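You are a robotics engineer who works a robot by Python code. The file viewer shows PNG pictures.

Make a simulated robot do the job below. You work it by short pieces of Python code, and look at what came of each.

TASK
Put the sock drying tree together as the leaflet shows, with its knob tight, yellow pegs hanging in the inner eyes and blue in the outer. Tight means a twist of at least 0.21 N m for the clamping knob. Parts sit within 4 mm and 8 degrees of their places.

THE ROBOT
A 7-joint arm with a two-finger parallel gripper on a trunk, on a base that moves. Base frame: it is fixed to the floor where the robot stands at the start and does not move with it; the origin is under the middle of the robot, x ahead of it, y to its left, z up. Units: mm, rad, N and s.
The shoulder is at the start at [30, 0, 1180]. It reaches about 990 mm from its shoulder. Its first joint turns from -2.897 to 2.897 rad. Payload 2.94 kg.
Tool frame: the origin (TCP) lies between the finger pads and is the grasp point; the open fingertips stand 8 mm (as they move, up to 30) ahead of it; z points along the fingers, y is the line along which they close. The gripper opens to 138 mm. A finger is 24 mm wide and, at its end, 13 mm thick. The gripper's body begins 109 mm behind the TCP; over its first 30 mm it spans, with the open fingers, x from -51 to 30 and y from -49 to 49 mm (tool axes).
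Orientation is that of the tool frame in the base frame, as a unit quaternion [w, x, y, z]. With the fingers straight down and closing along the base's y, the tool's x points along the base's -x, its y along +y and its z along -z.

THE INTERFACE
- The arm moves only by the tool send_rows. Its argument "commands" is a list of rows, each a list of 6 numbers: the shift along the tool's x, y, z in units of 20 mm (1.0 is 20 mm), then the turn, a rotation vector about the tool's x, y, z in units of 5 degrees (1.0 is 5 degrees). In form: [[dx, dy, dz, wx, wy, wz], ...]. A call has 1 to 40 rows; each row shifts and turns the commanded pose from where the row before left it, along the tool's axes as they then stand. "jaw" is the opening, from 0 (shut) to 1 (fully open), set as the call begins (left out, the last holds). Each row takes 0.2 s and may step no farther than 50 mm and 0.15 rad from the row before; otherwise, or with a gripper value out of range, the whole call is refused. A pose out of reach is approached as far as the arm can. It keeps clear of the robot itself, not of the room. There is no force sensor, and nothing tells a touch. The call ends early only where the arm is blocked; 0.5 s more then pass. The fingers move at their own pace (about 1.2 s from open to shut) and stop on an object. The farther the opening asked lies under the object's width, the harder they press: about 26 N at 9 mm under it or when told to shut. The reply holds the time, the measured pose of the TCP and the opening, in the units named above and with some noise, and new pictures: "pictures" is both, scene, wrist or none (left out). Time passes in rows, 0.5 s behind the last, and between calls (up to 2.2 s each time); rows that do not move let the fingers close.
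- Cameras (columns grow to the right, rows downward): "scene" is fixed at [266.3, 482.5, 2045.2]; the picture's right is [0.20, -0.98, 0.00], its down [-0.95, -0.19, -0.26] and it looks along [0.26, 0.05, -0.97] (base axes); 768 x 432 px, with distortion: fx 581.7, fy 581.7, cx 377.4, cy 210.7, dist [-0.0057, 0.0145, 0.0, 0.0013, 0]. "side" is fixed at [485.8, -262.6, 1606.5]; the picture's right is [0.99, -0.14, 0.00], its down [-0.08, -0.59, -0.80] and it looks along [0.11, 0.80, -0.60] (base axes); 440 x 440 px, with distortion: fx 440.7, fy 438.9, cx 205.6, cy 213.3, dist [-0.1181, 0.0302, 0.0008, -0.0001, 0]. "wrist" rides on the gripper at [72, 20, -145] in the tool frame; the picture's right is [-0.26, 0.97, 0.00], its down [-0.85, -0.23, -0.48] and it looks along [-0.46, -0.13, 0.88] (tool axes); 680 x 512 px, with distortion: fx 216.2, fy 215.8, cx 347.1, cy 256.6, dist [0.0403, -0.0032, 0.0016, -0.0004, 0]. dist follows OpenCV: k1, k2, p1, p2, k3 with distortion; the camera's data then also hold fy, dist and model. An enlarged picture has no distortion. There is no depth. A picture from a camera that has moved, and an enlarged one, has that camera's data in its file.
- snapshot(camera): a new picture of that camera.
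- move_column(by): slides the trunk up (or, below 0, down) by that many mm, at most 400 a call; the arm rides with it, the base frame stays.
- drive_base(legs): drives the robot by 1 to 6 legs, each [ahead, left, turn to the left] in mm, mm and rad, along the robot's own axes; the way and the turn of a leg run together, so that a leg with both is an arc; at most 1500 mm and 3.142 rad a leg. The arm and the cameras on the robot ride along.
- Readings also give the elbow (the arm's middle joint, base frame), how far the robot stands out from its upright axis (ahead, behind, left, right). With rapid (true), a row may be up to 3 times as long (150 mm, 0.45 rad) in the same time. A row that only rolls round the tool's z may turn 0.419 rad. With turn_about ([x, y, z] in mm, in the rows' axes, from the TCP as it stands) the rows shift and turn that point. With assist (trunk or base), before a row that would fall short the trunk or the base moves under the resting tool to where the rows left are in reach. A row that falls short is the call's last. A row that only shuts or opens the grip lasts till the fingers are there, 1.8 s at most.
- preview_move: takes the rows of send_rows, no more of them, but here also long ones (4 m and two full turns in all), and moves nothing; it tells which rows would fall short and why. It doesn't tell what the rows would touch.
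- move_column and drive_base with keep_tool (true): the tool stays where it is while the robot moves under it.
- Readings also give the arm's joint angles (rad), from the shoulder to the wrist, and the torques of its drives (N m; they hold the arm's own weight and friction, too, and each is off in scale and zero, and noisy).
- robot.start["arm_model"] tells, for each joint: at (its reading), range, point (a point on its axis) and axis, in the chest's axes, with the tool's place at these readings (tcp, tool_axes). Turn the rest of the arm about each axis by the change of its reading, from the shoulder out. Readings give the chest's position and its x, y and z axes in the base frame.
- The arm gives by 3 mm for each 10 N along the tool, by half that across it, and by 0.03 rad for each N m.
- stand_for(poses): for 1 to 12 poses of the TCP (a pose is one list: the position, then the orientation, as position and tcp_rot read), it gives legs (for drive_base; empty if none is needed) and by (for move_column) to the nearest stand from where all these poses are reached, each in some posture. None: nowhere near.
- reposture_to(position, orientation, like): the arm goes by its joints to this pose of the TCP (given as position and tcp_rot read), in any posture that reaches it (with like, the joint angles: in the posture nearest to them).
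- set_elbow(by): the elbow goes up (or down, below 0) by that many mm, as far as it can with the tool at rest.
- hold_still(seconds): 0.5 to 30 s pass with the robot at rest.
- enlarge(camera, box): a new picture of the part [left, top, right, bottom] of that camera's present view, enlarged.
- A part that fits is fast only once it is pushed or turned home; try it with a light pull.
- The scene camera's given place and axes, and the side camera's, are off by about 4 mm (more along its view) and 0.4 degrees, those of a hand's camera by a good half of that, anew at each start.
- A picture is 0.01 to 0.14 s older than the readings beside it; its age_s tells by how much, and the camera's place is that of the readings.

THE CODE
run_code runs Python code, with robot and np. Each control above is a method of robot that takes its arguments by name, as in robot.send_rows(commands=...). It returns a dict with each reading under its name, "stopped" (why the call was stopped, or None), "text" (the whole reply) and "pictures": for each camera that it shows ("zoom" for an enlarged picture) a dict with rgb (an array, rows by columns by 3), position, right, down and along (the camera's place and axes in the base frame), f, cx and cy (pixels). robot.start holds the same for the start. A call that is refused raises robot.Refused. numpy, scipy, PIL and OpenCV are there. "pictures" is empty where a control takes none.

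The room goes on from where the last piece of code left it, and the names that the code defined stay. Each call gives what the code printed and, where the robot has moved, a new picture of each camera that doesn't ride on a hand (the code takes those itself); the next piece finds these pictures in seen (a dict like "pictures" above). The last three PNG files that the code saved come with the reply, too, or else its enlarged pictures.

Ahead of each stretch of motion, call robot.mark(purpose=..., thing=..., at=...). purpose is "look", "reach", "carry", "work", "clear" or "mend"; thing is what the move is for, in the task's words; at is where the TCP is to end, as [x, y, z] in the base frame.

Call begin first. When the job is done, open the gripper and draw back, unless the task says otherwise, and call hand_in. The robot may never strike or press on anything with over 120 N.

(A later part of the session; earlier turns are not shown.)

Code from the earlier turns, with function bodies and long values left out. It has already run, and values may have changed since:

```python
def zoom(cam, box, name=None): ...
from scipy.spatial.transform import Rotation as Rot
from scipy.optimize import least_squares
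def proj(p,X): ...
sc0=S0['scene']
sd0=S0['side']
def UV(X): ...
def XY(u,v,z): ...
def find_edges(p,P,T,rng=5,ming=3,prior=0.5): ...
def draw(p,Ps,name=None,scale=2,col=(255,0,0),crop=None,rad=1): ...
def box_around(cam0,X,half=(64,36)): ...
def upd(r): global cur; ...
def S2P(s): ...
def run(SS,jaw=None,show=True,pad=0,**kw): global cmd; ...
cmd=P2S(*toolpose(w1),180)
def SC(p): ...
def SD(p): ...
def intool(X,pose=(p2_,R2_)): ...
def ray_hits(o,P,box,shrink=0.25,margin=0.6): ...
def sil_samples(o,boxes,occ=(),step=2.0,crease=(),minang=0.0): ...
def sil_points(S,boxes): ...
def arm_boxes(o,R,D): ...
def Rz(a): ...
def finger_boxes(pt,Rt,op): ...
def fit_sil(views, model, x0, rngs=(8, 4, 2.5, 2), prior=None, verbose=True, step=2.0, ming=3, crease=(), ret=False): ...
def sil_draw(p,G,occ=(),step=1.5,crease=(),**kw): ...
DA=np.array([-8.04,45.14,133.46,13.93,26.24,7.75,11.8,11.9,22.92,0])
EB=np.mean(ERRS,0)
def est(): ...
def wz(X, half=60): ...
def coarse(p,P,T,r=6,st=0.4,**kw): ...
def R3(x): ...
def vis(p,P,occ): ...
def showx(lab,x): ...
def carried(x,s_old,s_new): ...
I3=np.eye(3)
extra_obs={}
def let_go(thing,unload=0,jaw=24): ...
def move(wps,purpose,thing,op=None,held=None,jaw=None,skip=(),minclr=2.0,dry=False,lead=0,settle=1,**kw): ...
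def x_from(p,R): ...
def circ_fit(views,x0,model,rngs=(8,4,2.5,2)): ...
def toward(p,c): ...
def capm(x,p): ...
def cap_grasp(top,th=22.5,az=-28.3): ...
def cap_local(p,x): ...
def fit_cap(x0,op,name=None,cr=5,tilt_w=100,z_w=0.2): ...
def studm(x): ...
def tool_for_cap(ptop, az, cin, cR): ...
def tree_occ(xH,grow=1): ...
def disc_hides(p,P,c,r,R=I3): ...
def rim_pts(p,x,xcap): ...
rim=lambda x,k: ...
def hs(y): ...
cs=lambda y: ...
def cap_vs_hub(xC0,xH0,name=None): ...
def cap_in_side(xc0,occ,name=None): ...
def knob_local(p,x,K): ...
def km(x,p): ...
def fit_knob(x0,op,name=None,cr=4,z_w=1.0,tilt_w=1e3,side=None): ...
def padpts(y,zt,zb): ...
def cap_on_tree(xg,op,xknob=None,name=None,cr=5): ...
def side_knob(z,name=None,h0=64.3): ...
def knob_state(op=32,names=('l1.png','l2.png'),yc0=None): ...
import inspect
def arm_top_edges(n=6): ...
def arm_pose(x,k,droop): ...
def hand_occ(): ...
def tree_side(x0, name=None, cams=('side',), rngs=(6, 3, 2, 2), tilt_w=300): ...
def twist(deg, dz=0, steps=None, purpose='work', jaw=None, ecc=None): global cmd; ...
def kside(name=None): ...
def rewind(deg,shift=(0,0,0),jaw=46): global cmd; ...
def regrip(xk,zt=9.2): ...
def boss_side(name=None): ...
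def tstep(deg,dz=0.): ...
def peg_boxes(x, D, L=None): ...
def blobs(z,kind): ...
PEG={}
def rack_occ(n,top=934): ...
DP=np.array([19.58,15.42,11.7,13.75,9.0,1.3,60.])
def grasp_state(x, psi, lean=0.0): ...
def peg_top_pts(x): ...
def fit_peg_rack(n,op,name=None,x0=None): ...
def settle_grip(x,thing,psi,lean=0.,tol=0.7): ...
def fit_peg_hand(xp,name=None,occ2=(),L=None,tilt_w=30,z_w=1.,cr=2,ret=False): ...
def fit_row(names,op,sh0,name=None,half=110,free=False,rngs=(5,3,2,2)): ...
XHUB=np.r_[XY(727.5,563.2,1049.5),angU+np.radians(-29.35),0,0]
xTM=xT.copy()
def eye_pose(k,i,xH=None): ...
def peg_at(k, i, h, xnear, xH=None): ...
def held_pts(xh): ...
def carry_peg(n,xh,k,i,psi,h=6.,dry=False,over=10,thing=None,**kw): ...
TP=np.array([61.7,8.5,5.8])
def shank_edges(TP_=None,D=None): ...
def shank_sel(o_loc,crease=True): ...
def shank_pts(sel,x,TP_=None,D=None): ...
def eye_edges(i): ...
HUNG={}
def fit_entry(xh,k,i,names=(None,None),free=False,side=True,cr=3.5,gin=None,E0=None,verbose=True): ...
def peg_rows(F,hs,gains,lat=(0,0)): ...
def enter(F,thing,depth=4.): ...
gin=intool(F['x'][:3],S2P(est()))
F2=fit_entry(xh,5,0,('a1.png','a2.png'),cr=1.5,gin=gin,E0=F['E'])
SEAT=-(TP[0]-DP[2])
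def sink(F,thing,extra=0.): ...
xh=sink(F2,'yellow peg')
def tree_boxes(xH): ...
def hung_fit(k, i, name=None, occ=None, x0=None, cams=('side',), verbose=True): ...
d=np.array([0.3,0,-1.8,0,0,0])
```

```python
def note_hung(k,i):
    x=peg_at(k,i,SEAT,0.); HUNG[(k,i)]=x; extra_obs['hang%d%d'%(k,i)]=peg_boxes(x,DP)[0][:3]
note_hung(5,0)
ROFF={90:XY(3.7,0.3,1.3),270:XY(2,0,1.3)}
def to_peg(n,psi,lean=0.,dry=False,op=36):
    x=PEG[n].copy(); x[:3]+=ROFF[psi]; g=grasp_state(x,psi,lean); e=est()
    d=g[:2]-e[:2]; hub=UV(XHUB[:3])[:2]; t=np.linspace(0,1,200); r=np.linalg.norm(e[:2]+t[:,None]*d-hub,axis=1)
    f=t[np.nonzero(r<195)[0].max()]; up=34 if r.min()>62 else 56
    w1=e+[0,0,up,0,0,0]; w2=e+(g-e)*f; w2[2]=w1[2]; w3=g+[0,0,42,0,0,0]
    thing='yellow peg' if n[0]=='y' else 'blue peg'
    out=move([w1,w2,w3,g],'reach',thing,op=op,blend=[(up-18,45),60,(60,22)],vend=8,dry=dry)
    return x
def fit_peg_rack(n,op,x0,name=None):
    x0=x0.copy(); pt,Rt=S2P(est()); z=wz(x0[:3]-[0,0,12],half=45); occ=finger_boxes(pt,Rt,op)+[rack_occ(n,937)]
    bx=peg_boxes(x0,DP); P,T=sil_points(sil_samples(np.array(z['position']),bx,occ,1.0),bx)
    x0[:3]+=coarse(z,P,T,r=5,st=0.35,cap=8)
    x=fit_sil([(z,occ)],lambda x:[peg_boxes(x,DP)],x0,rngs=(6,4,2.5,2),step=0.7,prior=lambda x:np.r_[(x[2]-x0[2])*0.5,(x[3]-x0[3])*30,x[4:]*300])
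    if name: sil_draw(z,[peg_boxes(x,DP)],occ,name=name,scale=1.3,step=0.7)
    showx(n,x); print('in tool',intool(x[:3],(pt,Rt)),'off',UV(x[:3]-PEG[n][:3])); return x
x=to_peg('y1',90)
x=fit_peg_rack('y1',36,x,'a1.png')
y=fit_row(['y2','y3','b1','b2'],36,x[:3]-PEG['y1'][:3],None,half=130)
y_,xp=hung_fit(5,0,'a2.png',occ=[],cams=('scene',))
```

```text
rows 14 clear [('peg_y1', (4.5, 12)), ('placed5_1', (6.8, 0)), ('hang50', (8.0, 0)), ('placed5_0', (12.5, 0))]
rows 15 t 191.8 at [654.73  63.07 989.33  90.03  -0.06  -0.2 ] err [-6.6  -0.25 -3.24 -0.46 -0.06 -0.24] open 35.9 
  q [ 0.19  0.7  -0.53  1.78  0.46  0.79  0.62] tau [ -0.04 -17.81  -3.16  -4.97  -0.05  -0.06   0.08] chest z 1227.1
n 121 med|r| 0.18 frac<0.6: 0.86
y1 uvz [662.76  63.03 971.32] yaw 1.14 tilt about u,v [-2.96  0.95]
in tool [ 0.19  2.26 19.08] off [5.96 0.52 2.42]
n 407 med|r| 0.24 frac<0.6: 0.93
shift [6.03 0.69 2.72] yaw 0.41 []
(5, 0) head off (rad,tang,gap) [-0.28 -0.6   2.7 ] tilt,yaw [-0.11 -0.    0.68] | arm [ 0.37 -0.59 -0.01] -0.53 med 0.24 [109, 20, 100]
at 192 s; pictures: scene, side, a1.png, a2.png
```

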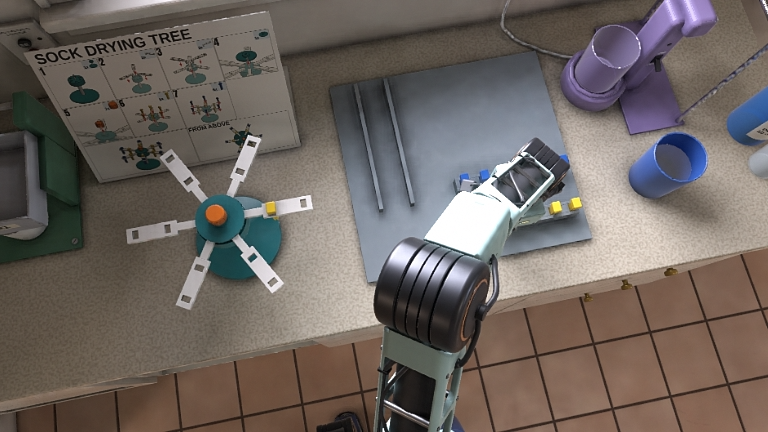

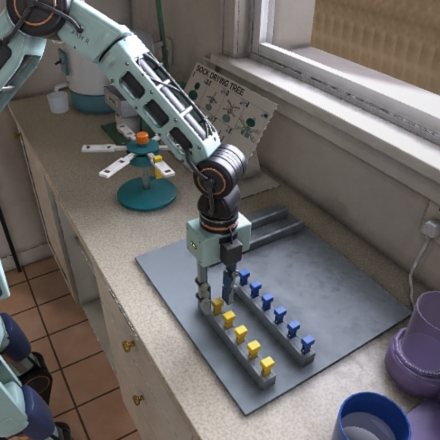

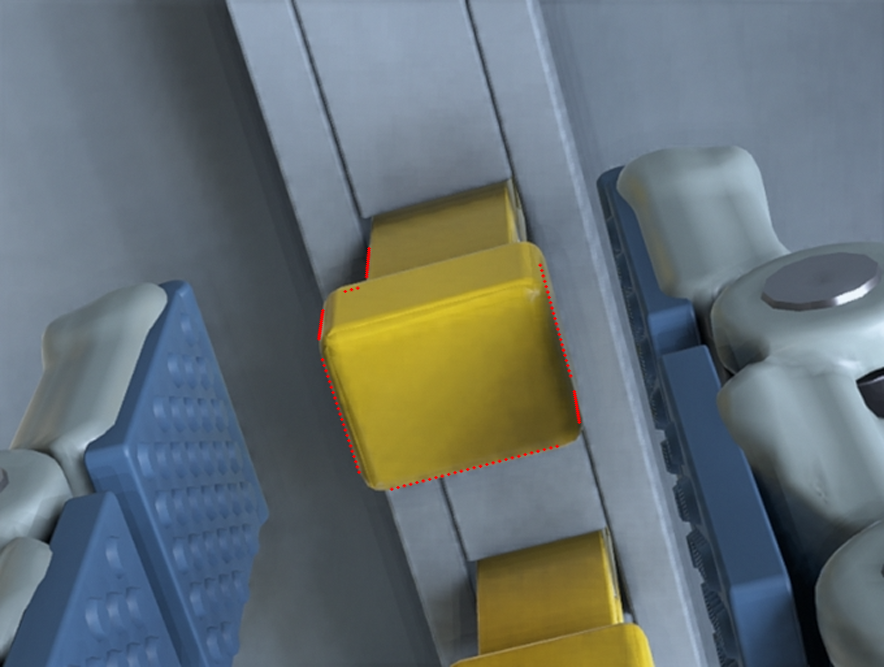

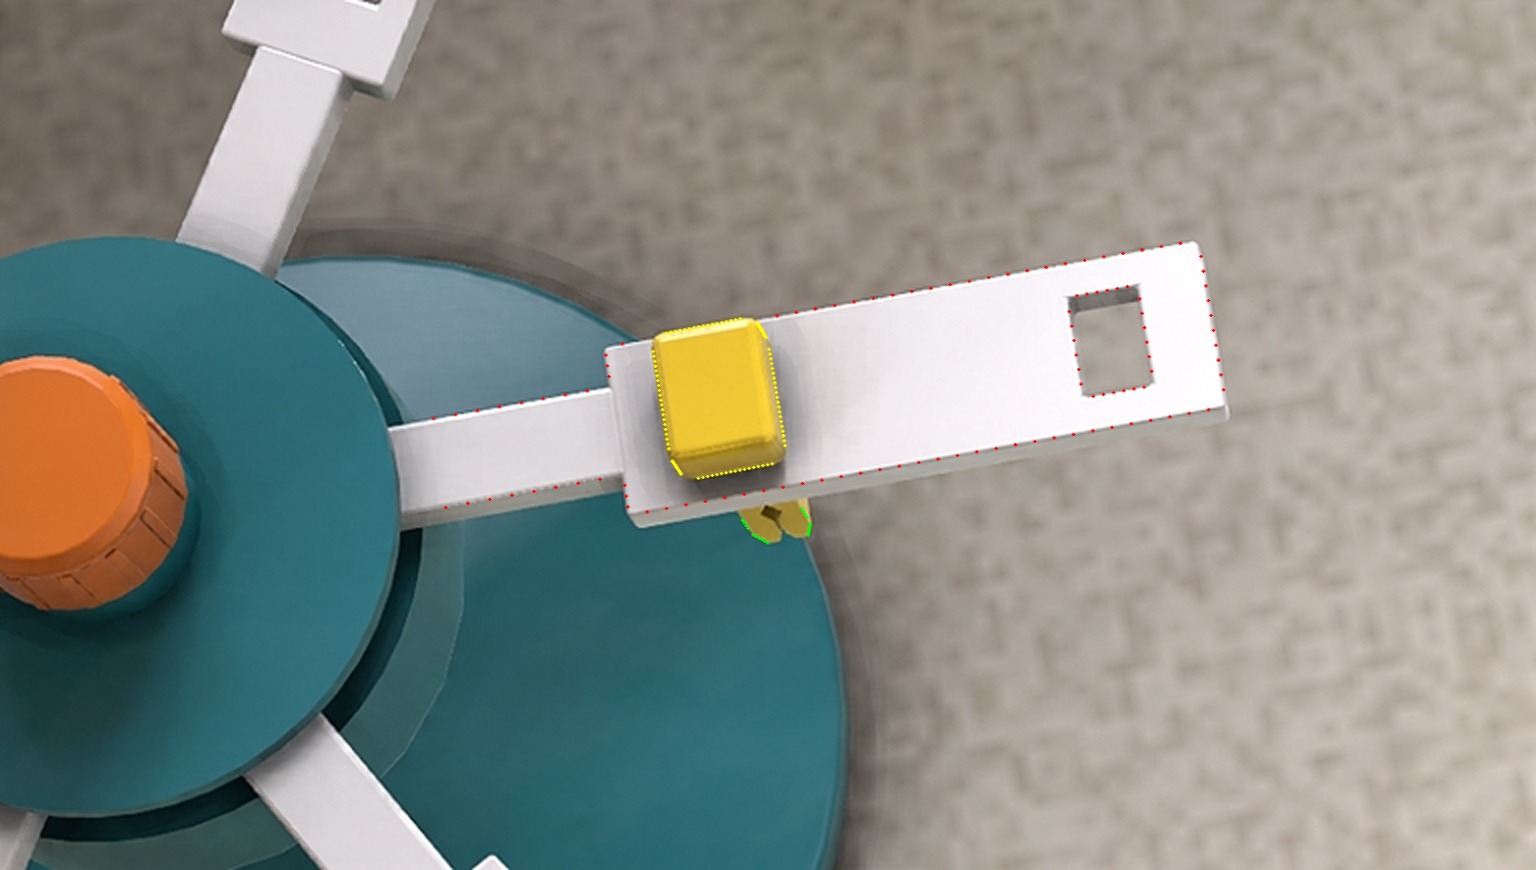

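```python
def in_rack(): return [n for n in PEG if 'peg_'+n in extra_obs]
def rack_fit(n,op,x0,name=None,with_self=True,cr=6):
    pt,Rt=S2P(est()); sh=x0[:3]-PEG[n][:3]
    others=[m for m in in_rack() if m!=n and np.linalg.norm(PEG[m][:3]-PEG[n][:3])<(125 if m[0]==n[0] else 105)]
    names=([n] if with_self else [])+others
    if not names: return x0
    occ=finger_boxes(pt,Rt,op)+[rack_occ('y0',937),rack_occ('b0',937)]+([] if with_self else peg_boxes(x0,DP))
    V=[]
    if with_self: V.append(wz(x0[:3]-[0,0,12],half=45))
    if others: V.append(wz(np.mean([PEG[m][:3] for m in names+[n]],0)+sh-[0,0,10],half=135))
    def md(y):
        R=Rz(y[3]); return [peg_boxes(np.r_[PEG[n][:3]+R@(PEG[m][:3]-PEG[n][:3])+y[:3],PEG[m][3]+y[3],0,0],DP) for m in names]
    y0=np.r_[sh,x0[3]-PEG[n][3]]
    if cr:
        G=md(y0)[:1 if with_self else None]; PT=[sil_points(sil_samples(np.array(V[0]['position']),bx,occ,1.0),bx) for bx in G]
        y0[:3]+=coarse(V[0],np.vstack([a[0] for a in PT]),np.vstack([a[1] for a in PT]),r=cr,st=0.4,cap=8)
    y=fit_sil([(z,occ) for z in V],md,y0,rngs=(6,4,2.5,2),step=0.9,prior=lambda y:np.r_[(y[2]-y0[2])*0.3,y[3]*30])
    if name: sil_draw(V[0],md(y)[:1],occ,name=name,scale=1.2,step=0.8)
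    x=np.r_[PEG[n][:3]+y[:3],PEG[n][3]+y[3],0,0]
    print(n,'off',UV(y[:3]),'yaw %.2f'%np.degrees(y[3]),'in tool',intool(x[:3],(pt,Rt))); return x
def take(n,x,psi,lean=0.,name=None):
    thing='yellow peg' if n[0]=='y' else 'blue peg'
    x=rack_fit(n,36,x,name); ROFF[psi]=0.4*ROFF[psi]+0.6*(x[:3]-PEG[n][:3])
    d=settle_grip(x,thing,psi,lean,tol=1.0); print('corr',d[:4])
    if not 18.3<cur['op']<21: raise RuntimeError('grip')
    x=rack_fit(n,20,x,None,with_self=False,cr=1.6)
    pt,Rt=S2P(est()); g=intool(x[:3],(pt,Rt)); g[1]=0.1; x[:3]=pt+Rt@g; return x
xh=take('y1',x,90,name='a3.png'); gin=intool(xh[:3],S2P(est()))
xh=carry_peg('y1',xh,2,0,90)
F=fit_entry(xh,2,0,('a1.png','a2.png'),gin=gin)
```

```text
n 727 med|r| 0.29 frac<0.6: 0.85
y1 off [6.   0.58 2.69] yaw 0.44 in tool [ 0.24  2.3  18.81]
rows 1 t 193.2 at [658.66  64.9  989.38  90.58  -0.14  -0.22] err [-4.97  1.3  -4.59 -0.14 -0.14 -0.26] open 19.9 
  q [ 0.18  0.7  -0.53  1.77  0.46  0.8   0.62] tau [  0.49 -17.31  -3.12  -5.46  -0.07  -0.01   0.02] chest z 1227.1
corr [2.3  0.28 1.39 0.22]
n 411 med|r| 0.21 frac<0.6: 0.96
y1 off [4.91 0.04 2.26] yaw 0.05 in tool [-0.54 -1.1  20.64]
rows 19 clear [('placed2_1', (5.7, 18)), ('counter', (9.5, 0)), ('knob', (10.7, 13)), ('placed2_0', (11.9, 18))]
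rows 20 t 197.6 at [ 725.98  655.66 1145.5    90.52    0.14    0.  ] err [-1.19 -0.66 -2.16 -0.34  0.14 -0.04] open 19.9 
  q [-0.85  0.65 -0.44  1.29  0.27  1.25  1.96] tau [  0.62 -18.64  -2.17  -7.32   0.04   0.01   0.01] chest z 1227.6
med|r| 0.16 [(43, 0.58), (44, 0.14), (37, 0.13), (122, 0.16), (89, 0.16), (32, 0.17)]
tip-eye (radial,tang,up) [0.7  1.11 5.9 ] axis [-0.07 -1.04] yaw 0.14 | eye shift [ 0.11 -0.35  1.55] -0.13 in tool [-0.28  0.22 19.19] was [-0.54  0.1  20.64]
at 198 s; pictures: scene, side, a3.png, a1.png, a2.png
```

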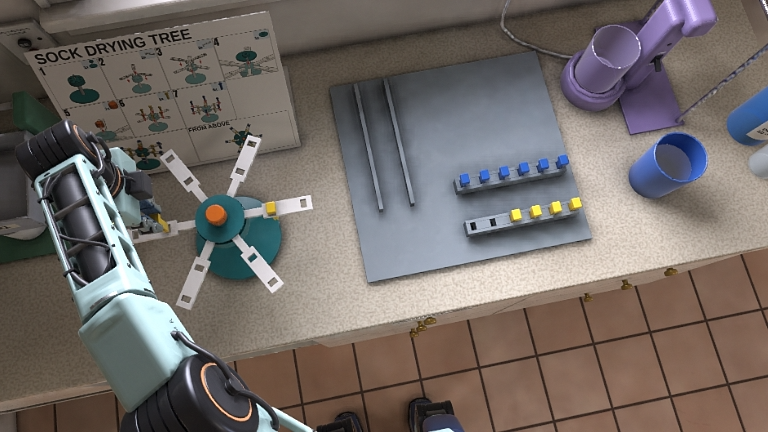

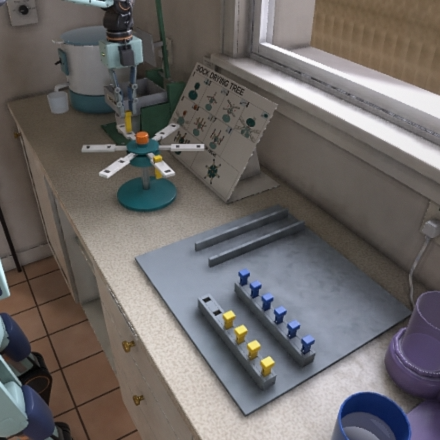

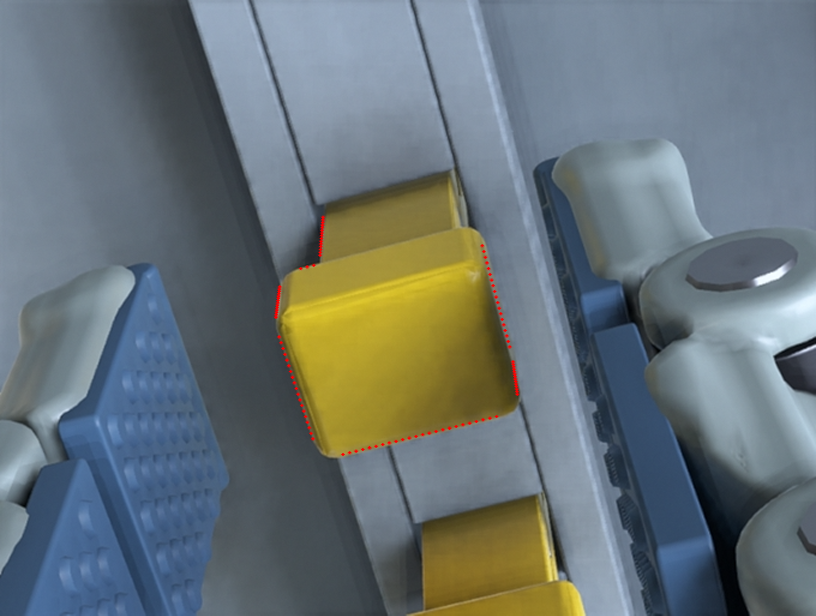

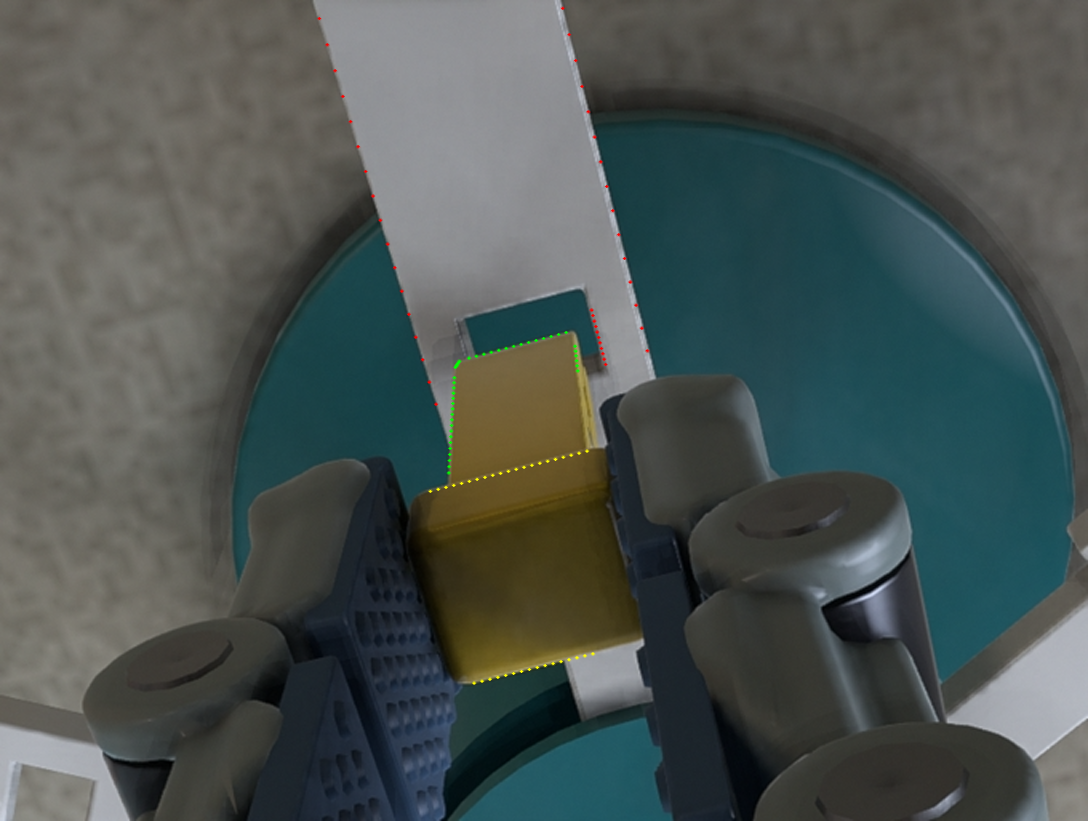

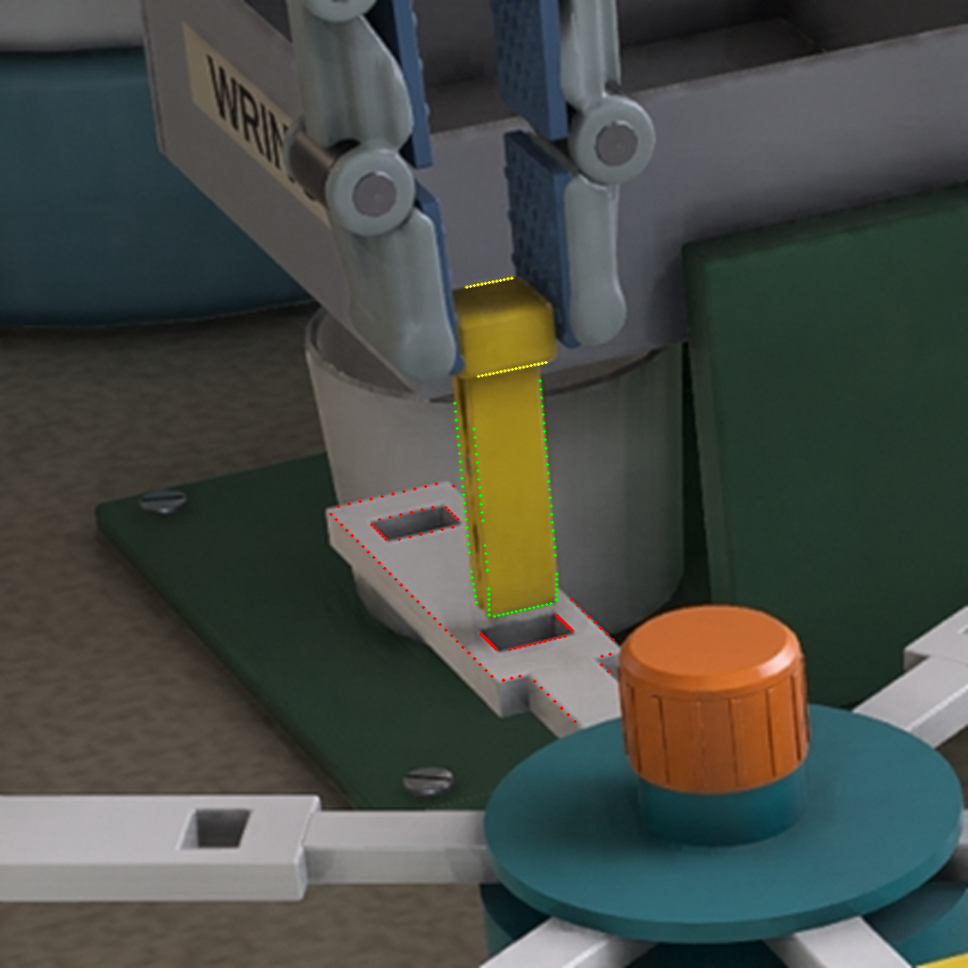

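```python
Pe,Te=eye_edges(0); E=F['E']; P=E[:3]+Pe@Rz(E[3]).T
z=wz((E[:3]+xh[:3])/2-[0,0,12],half=75); pe,Re=eye_pose(2,0)
draw(z,[P,pe+Pe@Re.T],'a1.png',scale=1.6)
```

```text
at 198 s; pictures: a1.png
```

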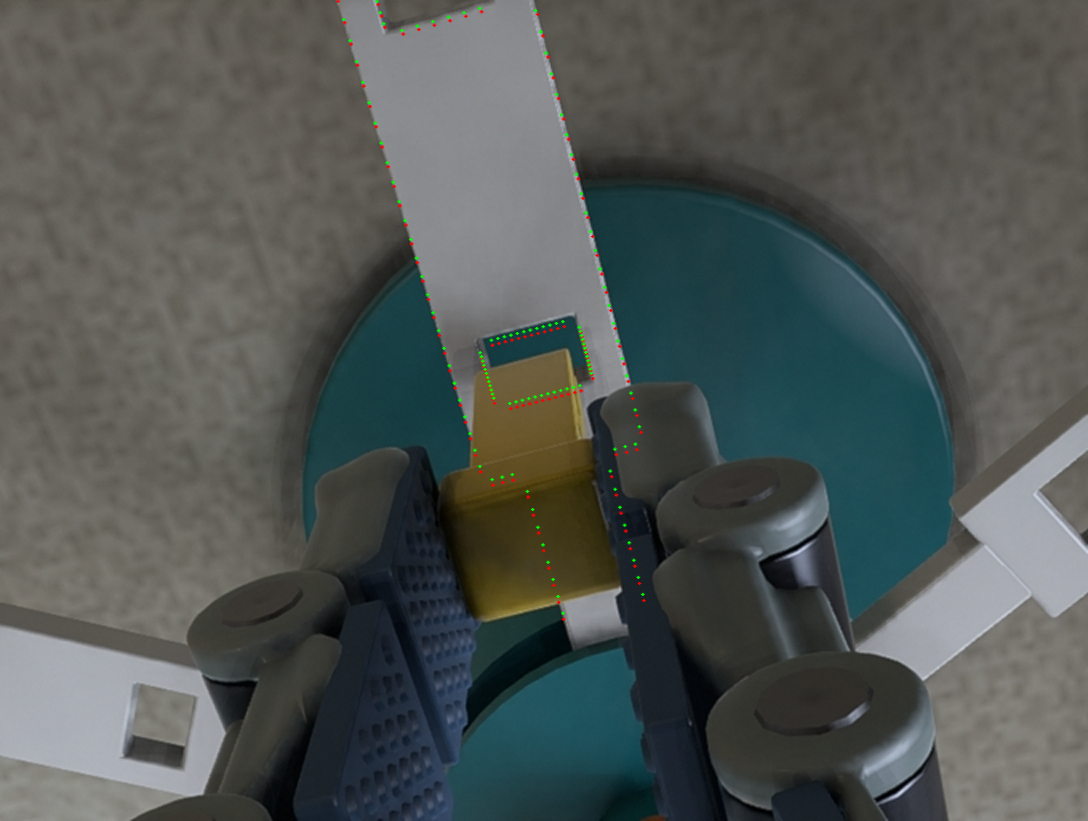

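```python
def peg_occ(x,m=0.55):
    R=R3(x[3:]); L,tl,wt=TP; s=m-1.2
    return [(x[:3]+R@[0,0,-DP[2]/2],R,[DP[0]/2+s,DP[1]/2+s,DP[2]/2+s]),(x[:3]+R@[0,0,-(L-tl)/2],R,[DP[3]/2+s,DP[4]/2+s,(L-tl)/2-1.2]),(x[:3]+R@[0,0,-L/2],R,[DP[3]/2+s,wt/2+s,L/2-1.2])]
def fit_entry(xh,k,i,names=(None,None),cams=('side',),cr=3.5,gin=None,E0=None,verbose=True,tilt_w=25):
    pt,Rt=S2P(est()); pe,Re=eye_pose(k,i); pm=eye_pose(k,i,xTM)[0]; yaw0=np.arctan2(Re[1,0],Re[0,0])
    if E0 is not None: pe=E0[:3].copy()
    Pe,Te=eye_edges(i); fb=finger_boxes(pt,Rt,cur['op'])+[(pt+Rt@np.array([-10,0,-190]),Rt,[60,55,85])]*0
    hung=[b for x in HUNG.values() for b in peg_boxes(x,DP)]+[(XHUB[:3]+[0,0,22],I3,[15,15,24])]
    TB=tree_boxes(XHUB)
    V=[wz((pe+xh[:3])/2-[0,0,12],half=56),wz(pe+Re[:,0]*(15 if i==0 else -25),half=105)]; cam=[0,0]
    if 'side' in cams: V.append(SD(zoom('side',box_around(sd0,pm+[0,0,24 if xh[2]-pe[2]>35 else -10],(32,32))))); cam.append(1)
    if 'scene' in cams: V.append(SC(zoom('scene',box_around(sc0,pm+[0,0,15],(56,42))))); cam.append(2)
    sh_=lambda y,v:np.zeros(3) if cam[v]==0 else y[7+3*cam[v]:10+3*cam[v]]
    Rl=lambda y:Rz(yaw0+y[3])
    eye=lambda y,v:(y[:3]+sh_(y,v)+Pe@Rl(y).T,Te@Rl(y).T)
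    peg=lambda y,v:np.r_[y[4:7]+sh_(y,v),y[7:10]]
    y=np.r_[pe,0,xh,pm-pe,pm-pe]
    def eye_ok(y,v,m=0.55):
        P=eye(y,v)[0]; occ=[(b[0]+sh_(y,v),)+tuple(b[1:]) for b in fb+peg_occ(peg(y,0),m)+hung]
        return vis(V[v],P,occ)&~disc_hides(V[v],P,XHUB[:3]+[0,0,12],46)
    if cr:
        ok=eye_ok(y,1,0.0); P,T=eye(y,1); acr=np.abs(Te[:,1])>0.5; rep=np.r_[np.nonzero(ok)[0],np.nonzero(ok&acr)[0],np.nonzero(ok&acr)[0]]
        y[:3]+=coarse(V[1],P[rep],T[rep],r=cr,st=0.3,cap=10); y[10:13]=y[13:16]=pm-y[:3]
    y0=y.copy(); gin=intool(xh[:3],(pt,Rt)) if gin is None else gin
    for rng in (7,5,3.5,2.5,2):
        obs=[]
        for v,z in enumerate(V):
            o=np.array(z['position']); x=peg(y,v); sh=lambda B:[(b[0]+sh_(y,v),)+tuple(b[1:]) for b in B]
            ok=eye_ok(y,v); fs=[lambda y,v=v,ok=ok:[a[ok] for a in eye(y,v)]]
            if v!=1:
                hb=peg_boxes(x,DP)[:1]; sel=shank_sel(R3(x[3:]).T@(o-x[:3]))
                P,_=shank_pts(sel,x); oc=sh(fb+hung)
                kk=vis(z,P,oc)&~ray_hits(o,P,hb[0],shrink=-0.4)&((P[:,2]>y[2]+sh_(y,v)[2]+0.3)|vis(z,P,sh(TB)))
                if kk.any(): fs.append(lambda y,v=v,sel=sel[kk]:shank_pts(sel,peg(y,v)))
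                S=sil_samples(o,hb,oc,0.9)
                if len(S['b']): fs.append(lambda y,v=v,S=S:sil_points(S,peg_boxes(peg(y,v),DP)[:1]))
            for f in fs:
                P,T=f(y)
                if len(P)==0: continue
                e,n,g,s=find_edges(z,P,T,rng*(1 if v==0 else 0.8),2.5); obs.append((z,f,e,n,g))
        def res(y):
            it=intool(y[4:7],(pt,Rt))
            return np.concatenate([((proj(z,f(y)[0])-e)*n).sum(1)[g] for z,f,e,n,g in obs]+[(it-gin)*[0.5,0.5,2],(y[7:10]-xh[3:])*[20,tilt_w,tilt_w],[(y[2]-y0[2])*0.3],(y[:3]+y[10:13]-pm)*[1,1,4.],(y[:3]+y[13:16]-pm)*[1,1,4.]])
        s=least_squares(res,y,loss='cauchy' if rng<3 else 'soft_l1',f_scale=0.5,x_scale='jac'); y=s.x
    r=res(y); x=y[4:10]; R=R3(x[3:]); tip=x[:3]-R[:,2]*TP[0]; Re=Rl(y); rel=Re.T@(tip-y[:3]); ax=Re.T@R[:,2]
    dy=(np.degrees(x[3]-yaw0-y[3]))%180-90
    nac=[int((o[4]&(np.abs(o[1](y)[1]@Re[:,1])>0.9)).sum()) for o in obs if o[0] is V[0] or o[0] is V[1]]
    if verbose:
        print('med|r| %.2f'%np.median(np.abs(r)),[(int(o[4].sum()),round(float(np.median(np.abs(((proj(o[0],o[1](y)[0])-o[2])*o[3]).sum(1)))),2)) for o in obs],'across',nac)
        print('tip-eye (radial,tang,up)',rel,'axis',np.degrees(ax[:2]),'yaw %.2f'%dy,'| eye shift',UV(y[:3]-eye_pose(k,i)[0]),'%.2f'%np.degrees(y[3]),'in tool',intool(x[:3],(pt,Rt)),'was',gin)
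    for v,nm in zip((0,2,3),names):
        if nm and v<len(V): draw(V[v],[o[1](y)[0][o[4]] for o in obs if o[0] is V[v]],nm,scale=1.3 if v!=2 else 1.7)
    return dict(x=x,E=np.r_[y[:3],yaw0+y[3]],rel=rel,y=y,ax=ax,dy=dy,med=np.median(np.abs(r)),nac=nac)
F=fit_entry(xh,2,0,gin=gin)
F=fit_entry(xh,2,0,('a1.png','a2.png','a3.png'),gin=gin,cams=('side','scene'))
```

```text
med|r| 0.31 [(59, 0.52), (47, 0.2), (37, 0.34), (112, 0.4), (137, 0.24), (92, 0.25), (32, 0.18)] across [12, 14, 37, 34]
tip-eye (radial,tang,up) [-0.47  1.17  6.34] axis [-0.16 -1.06] yaw -0.16 | eye shift [-0.03  0.52  0.2 ] -0.05 in tool [-0.67  0.05 20.11] was [-0.54  0.1  20.64]
med|r| 0.25 [(59, 0.81), (45, 0.21), (37, 0.12), (111, 0.43), (137, 0.18), (89, 0.17), (32, 0.27), (95, 0.29), (49, 0.47), (9, 0.42)] across [12, 14, 37, 34]
tip-eye (radial,tang,up) [-0.24  1.19  6.2 ] axis [-0.1  -1.04] yaw -0.03 | eye shift [0.07 0.47 0.92] -0.07 in tool [-0.43  0.1  19.52] was [-0.54  0.1  20.64]
at 198 s; pictures: a1.png, a2.png, a3.png
```

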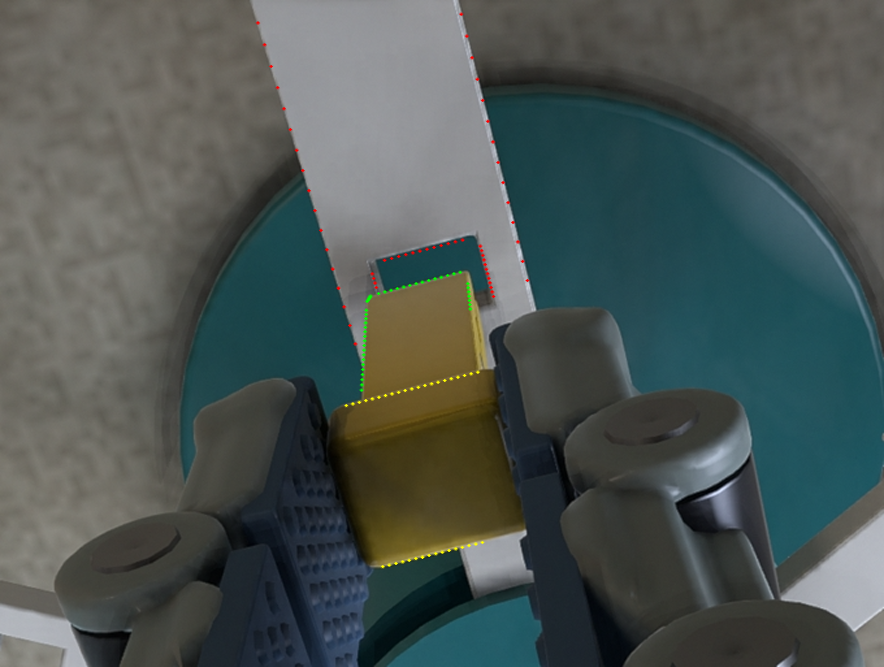

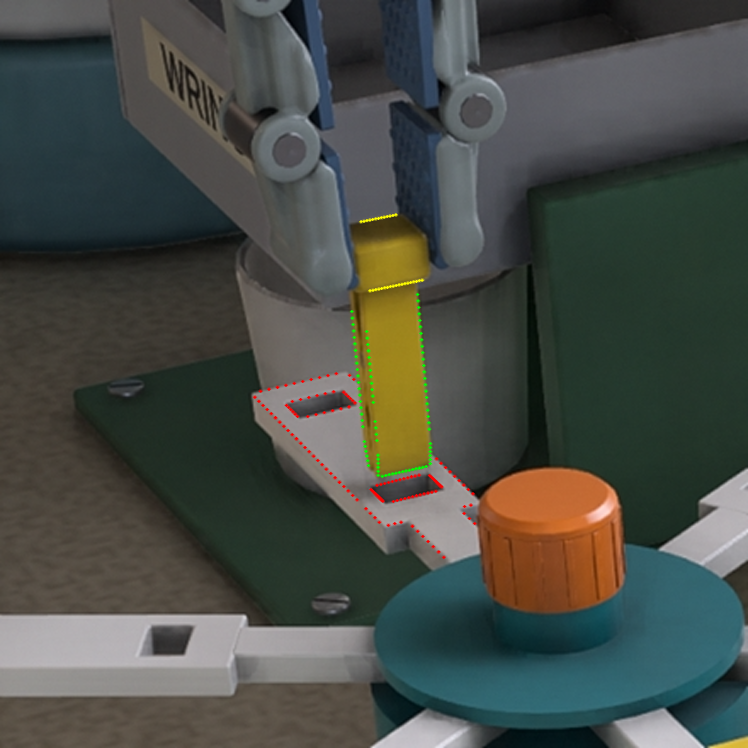

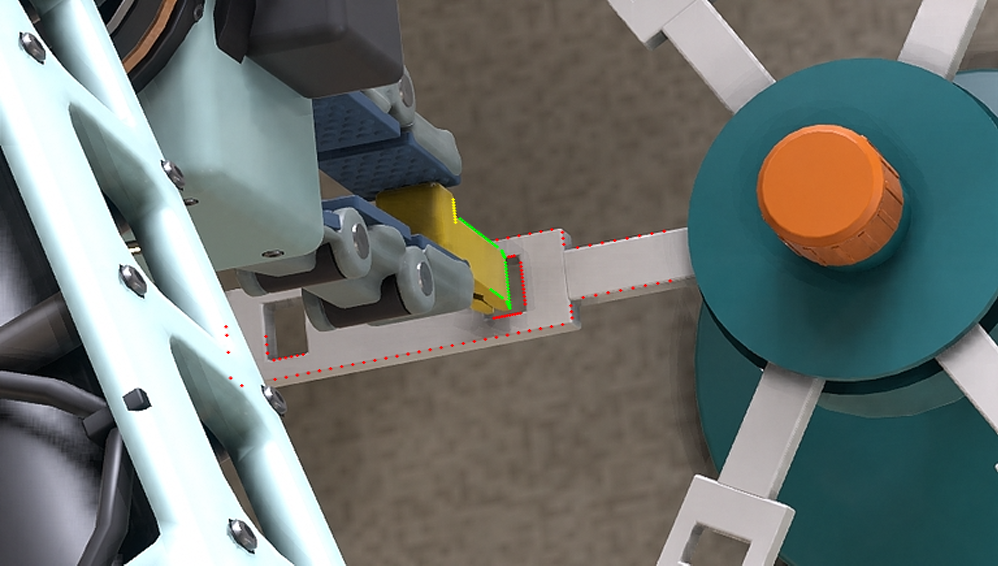

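```python
F=fit_entry(xh,2,0,gin=gin,verbose=False); gin=intool(F['x'][:3],S2P(est()))
xh=enter(F,'yellow peg')
F2=fit_entry(xh,2,0,('a1.png','a2.png'),cr=1.5,gin=gin,E0=F['E'])
```

```text
rows 4 t 198.7 at [ 725.26  656.75 1134.35   90.53    0.77   -0.03] err [-1.86 -0.23 -2.98 -0.42 -0.08  0.05] open 19.9 
  q [-0.86  0.66 -0.44  1.32  0.27  1.22  1.97] tau [  0.23 -18.94  -2.31  -7.05   0.01  -0.07   0.01] chest z 1227.6
med|r| 0.18 [(51, 0.47), (20, 0.18), (37, 0.12), (103, 0.29), (106, 0.18), (68, 0.14), (33, 0.19)] across [12, 0, 37, 32]
tip-eye (radial,tang,up) [ 0.34  0.69 -5.06] axis [ 1.18 -0.99] yaw -0.26 | eye shift [ 0.36 -0.4   2.67] 0.09 in tool [ 0.04  0.6  18.73] was [-0.67  0.05 20.1 ]
at 199 s; pictures: scene, side, a1.png, a2.png
```

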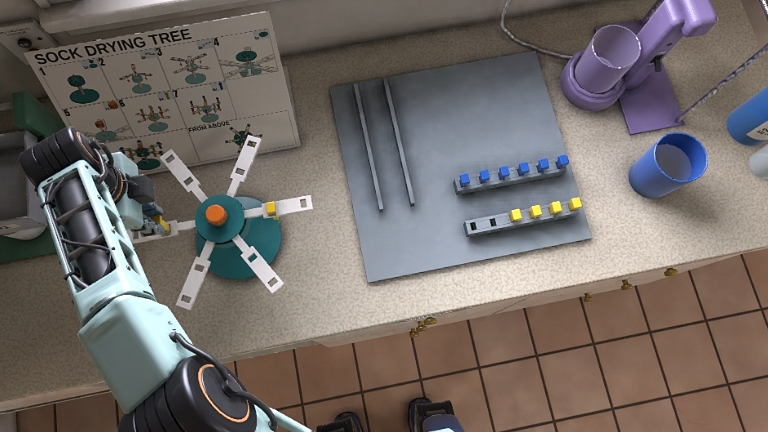

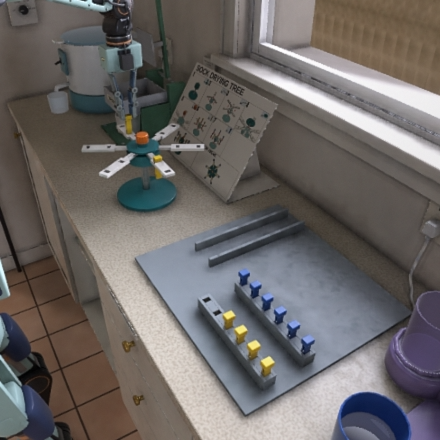

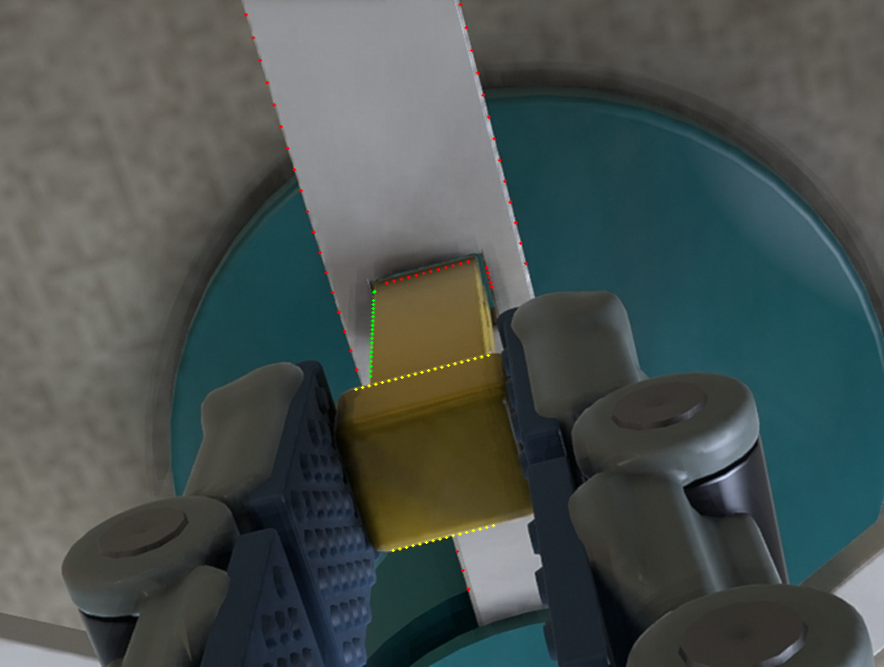

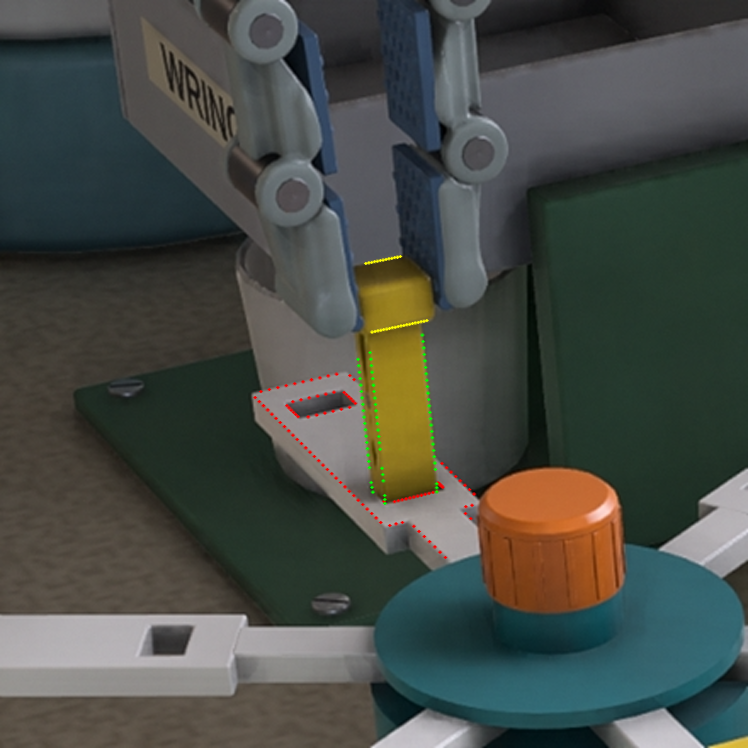

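```python
s_=inspect.getsource(fit_entry)
s_=s_.replace("verbose=True,tilt_w=25)","verbose=True,tilt_w=25,fix=False)")
s_=s_.replace("(it-gin)*[0.5,0.5,2],(y[7:10]-xh[3:])*[20,tilt_w,tilt_w]","(it-gin)*([60,60,60] if fix else [0.5,0.5,2]),(y[7:10]-xh[3:])*([3000]*3 if fix else [20,tilt_w,tilt_w])")
s_=s_.replace("return vis(V[v],P,occ)&~disc_hides(V[v],P,XHUB[:3]+[0,0,12],46)","return vis(V[v],P,occ)&~disc_hides(V[v],P,XHUB[:3]+[0,0,12],46)&((np.linalg.norm(Pe[:,:2],axis=1)>10.5)|(not fix))")
s_=s_.replace("y=np.r_[pe,0,xh,pm-pe,pm-pe]","y=np.r_[pe,0 if E0 is None else E0[3]-yaw0,xh,pm-pe,pm-pe]")
s_=s_.replace("loss='cauchy' if rng<3 else 'soft_l1'","loss='cauchy' if rng<3 and not fix else 'soft_l1'")
FE_SRC=s_; exec(s_)
F2=fit_entry(xh,2,0,('a1.png','a2.png'),cr=1.5,gin=gin,E0=F['E'],fix=True)
```

```text
med|r| 0.23 [(34, 0.76), (20, 0.28), (37, 0.28), (88, 0.36), (88, 0.27), (65, 0.13), (32, 0.21)] across [0, 0, 37, 22]
tip-eye (radial,tang,up) [ 0.99  0.2  -4.95] axis [-0.03 -0.21] yaw -0.13 | eye shift [ 0.18 -0.47  1.16] 0.05 in tool [-0.67  0.05 20.1 ] was [-0.67  0.05 20.1 ]
at 199 s; pictures: a1.png, a2.png
```

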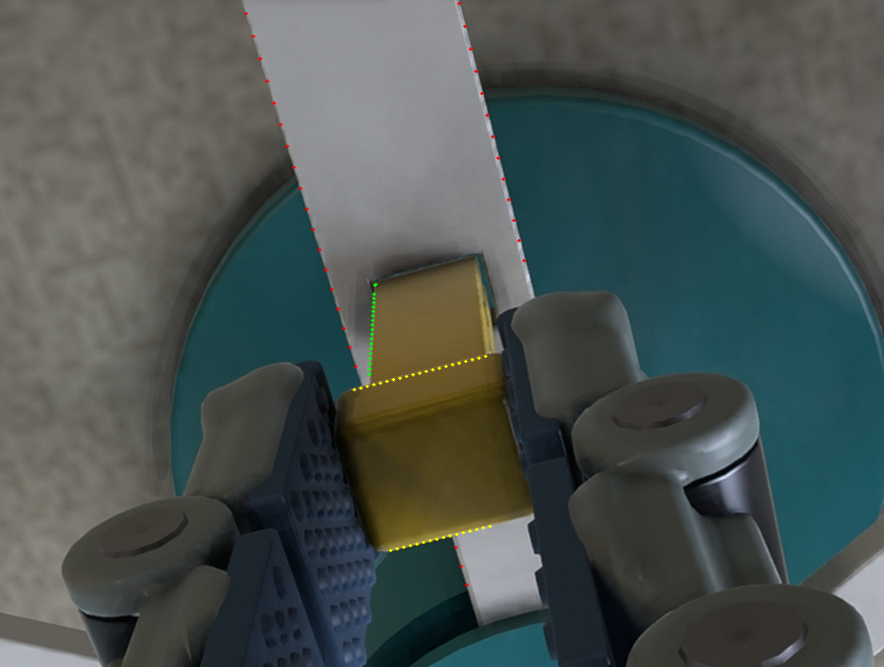

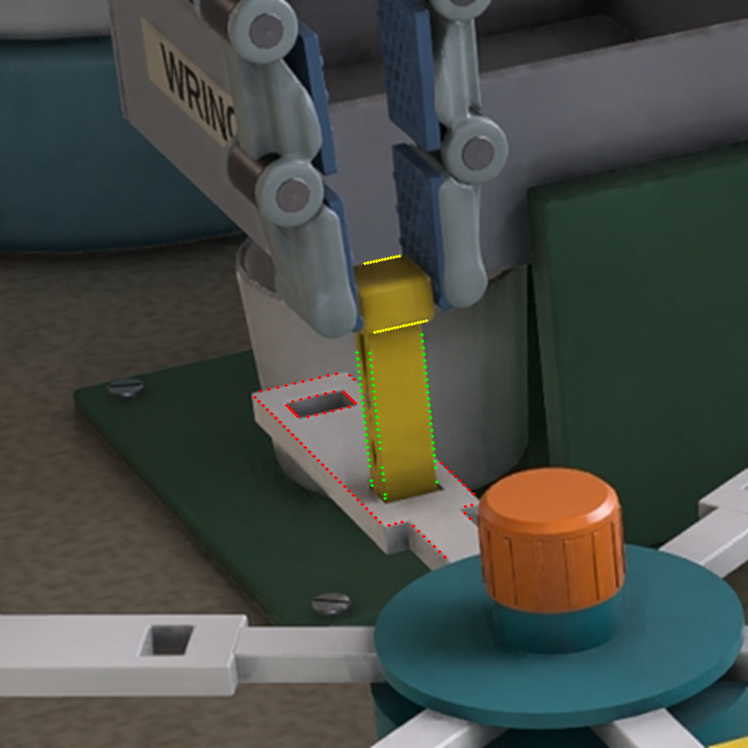

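```python
def seat_and_release(F2,k,i,gin,thing,name=None):
    xh=sink(F2,thing,extra=0.6)
    F3=fit_entry(xh,k,i,(None,name),cr=1.5,gin=gin,E0=F2['E'],fix=True)
    gap=F3['rel'][2]-SEAT; print('gap %.2f'%gap)
    if gap>2.5: raise RuntimeError('not down')
    let_go(thing,jaw=36); note_hung(k,i)
    return F3
F3=seat_and_release(F2,2,0,gin,'yellow peg','a1.png')
y_,xp=hung_fit(2,0,'a2.png',occ=finger_boxes(*S2P(est()),36),cams=('side','scene'))
```

```text
rows 5 t 199.9 at [ 724.16  655.09 1090.06   90.53    1.01    0.15] err [-3.01 -0.92 -1.72 -0.47  0.06  0.24] open 19.9 
  q [-0.85  0.7  -0.42  1.38  0.29  1.11  1.95] tau [  0.97 -15.61  -3.32  -4.46  -0.61   0.18   0.13] chest z 1227.3
med|r| 0.33 [(27, 0.58), (37, 0.62), (83, 0.35), (19, 0.23), (6, 0.12), (32, 0.16)] across [1, 37, 23]
tip-eye (radial,tang,up) [ -0.21   0.38 -49.54] axis [-0.02 -0.11] yaw -0.04 | eye shift [ 0.55 -0.11  0.19] 0.03 in tool [-0.53  0.05 20.1 ] was [-0.67  0.05 20.1 ]
gap 0.36
(2, 0) head off (rad,tang,gap) [0.11 0.24 0.45] tilt,yaw [0.04 0.38 2.31] | arm [ 0.04 -0.03 -0.76] -0.14 med 0.20 [31, 7, 85, 28, 13]
at 201 s; pictures: scene, side, a1.png, a2.png
```

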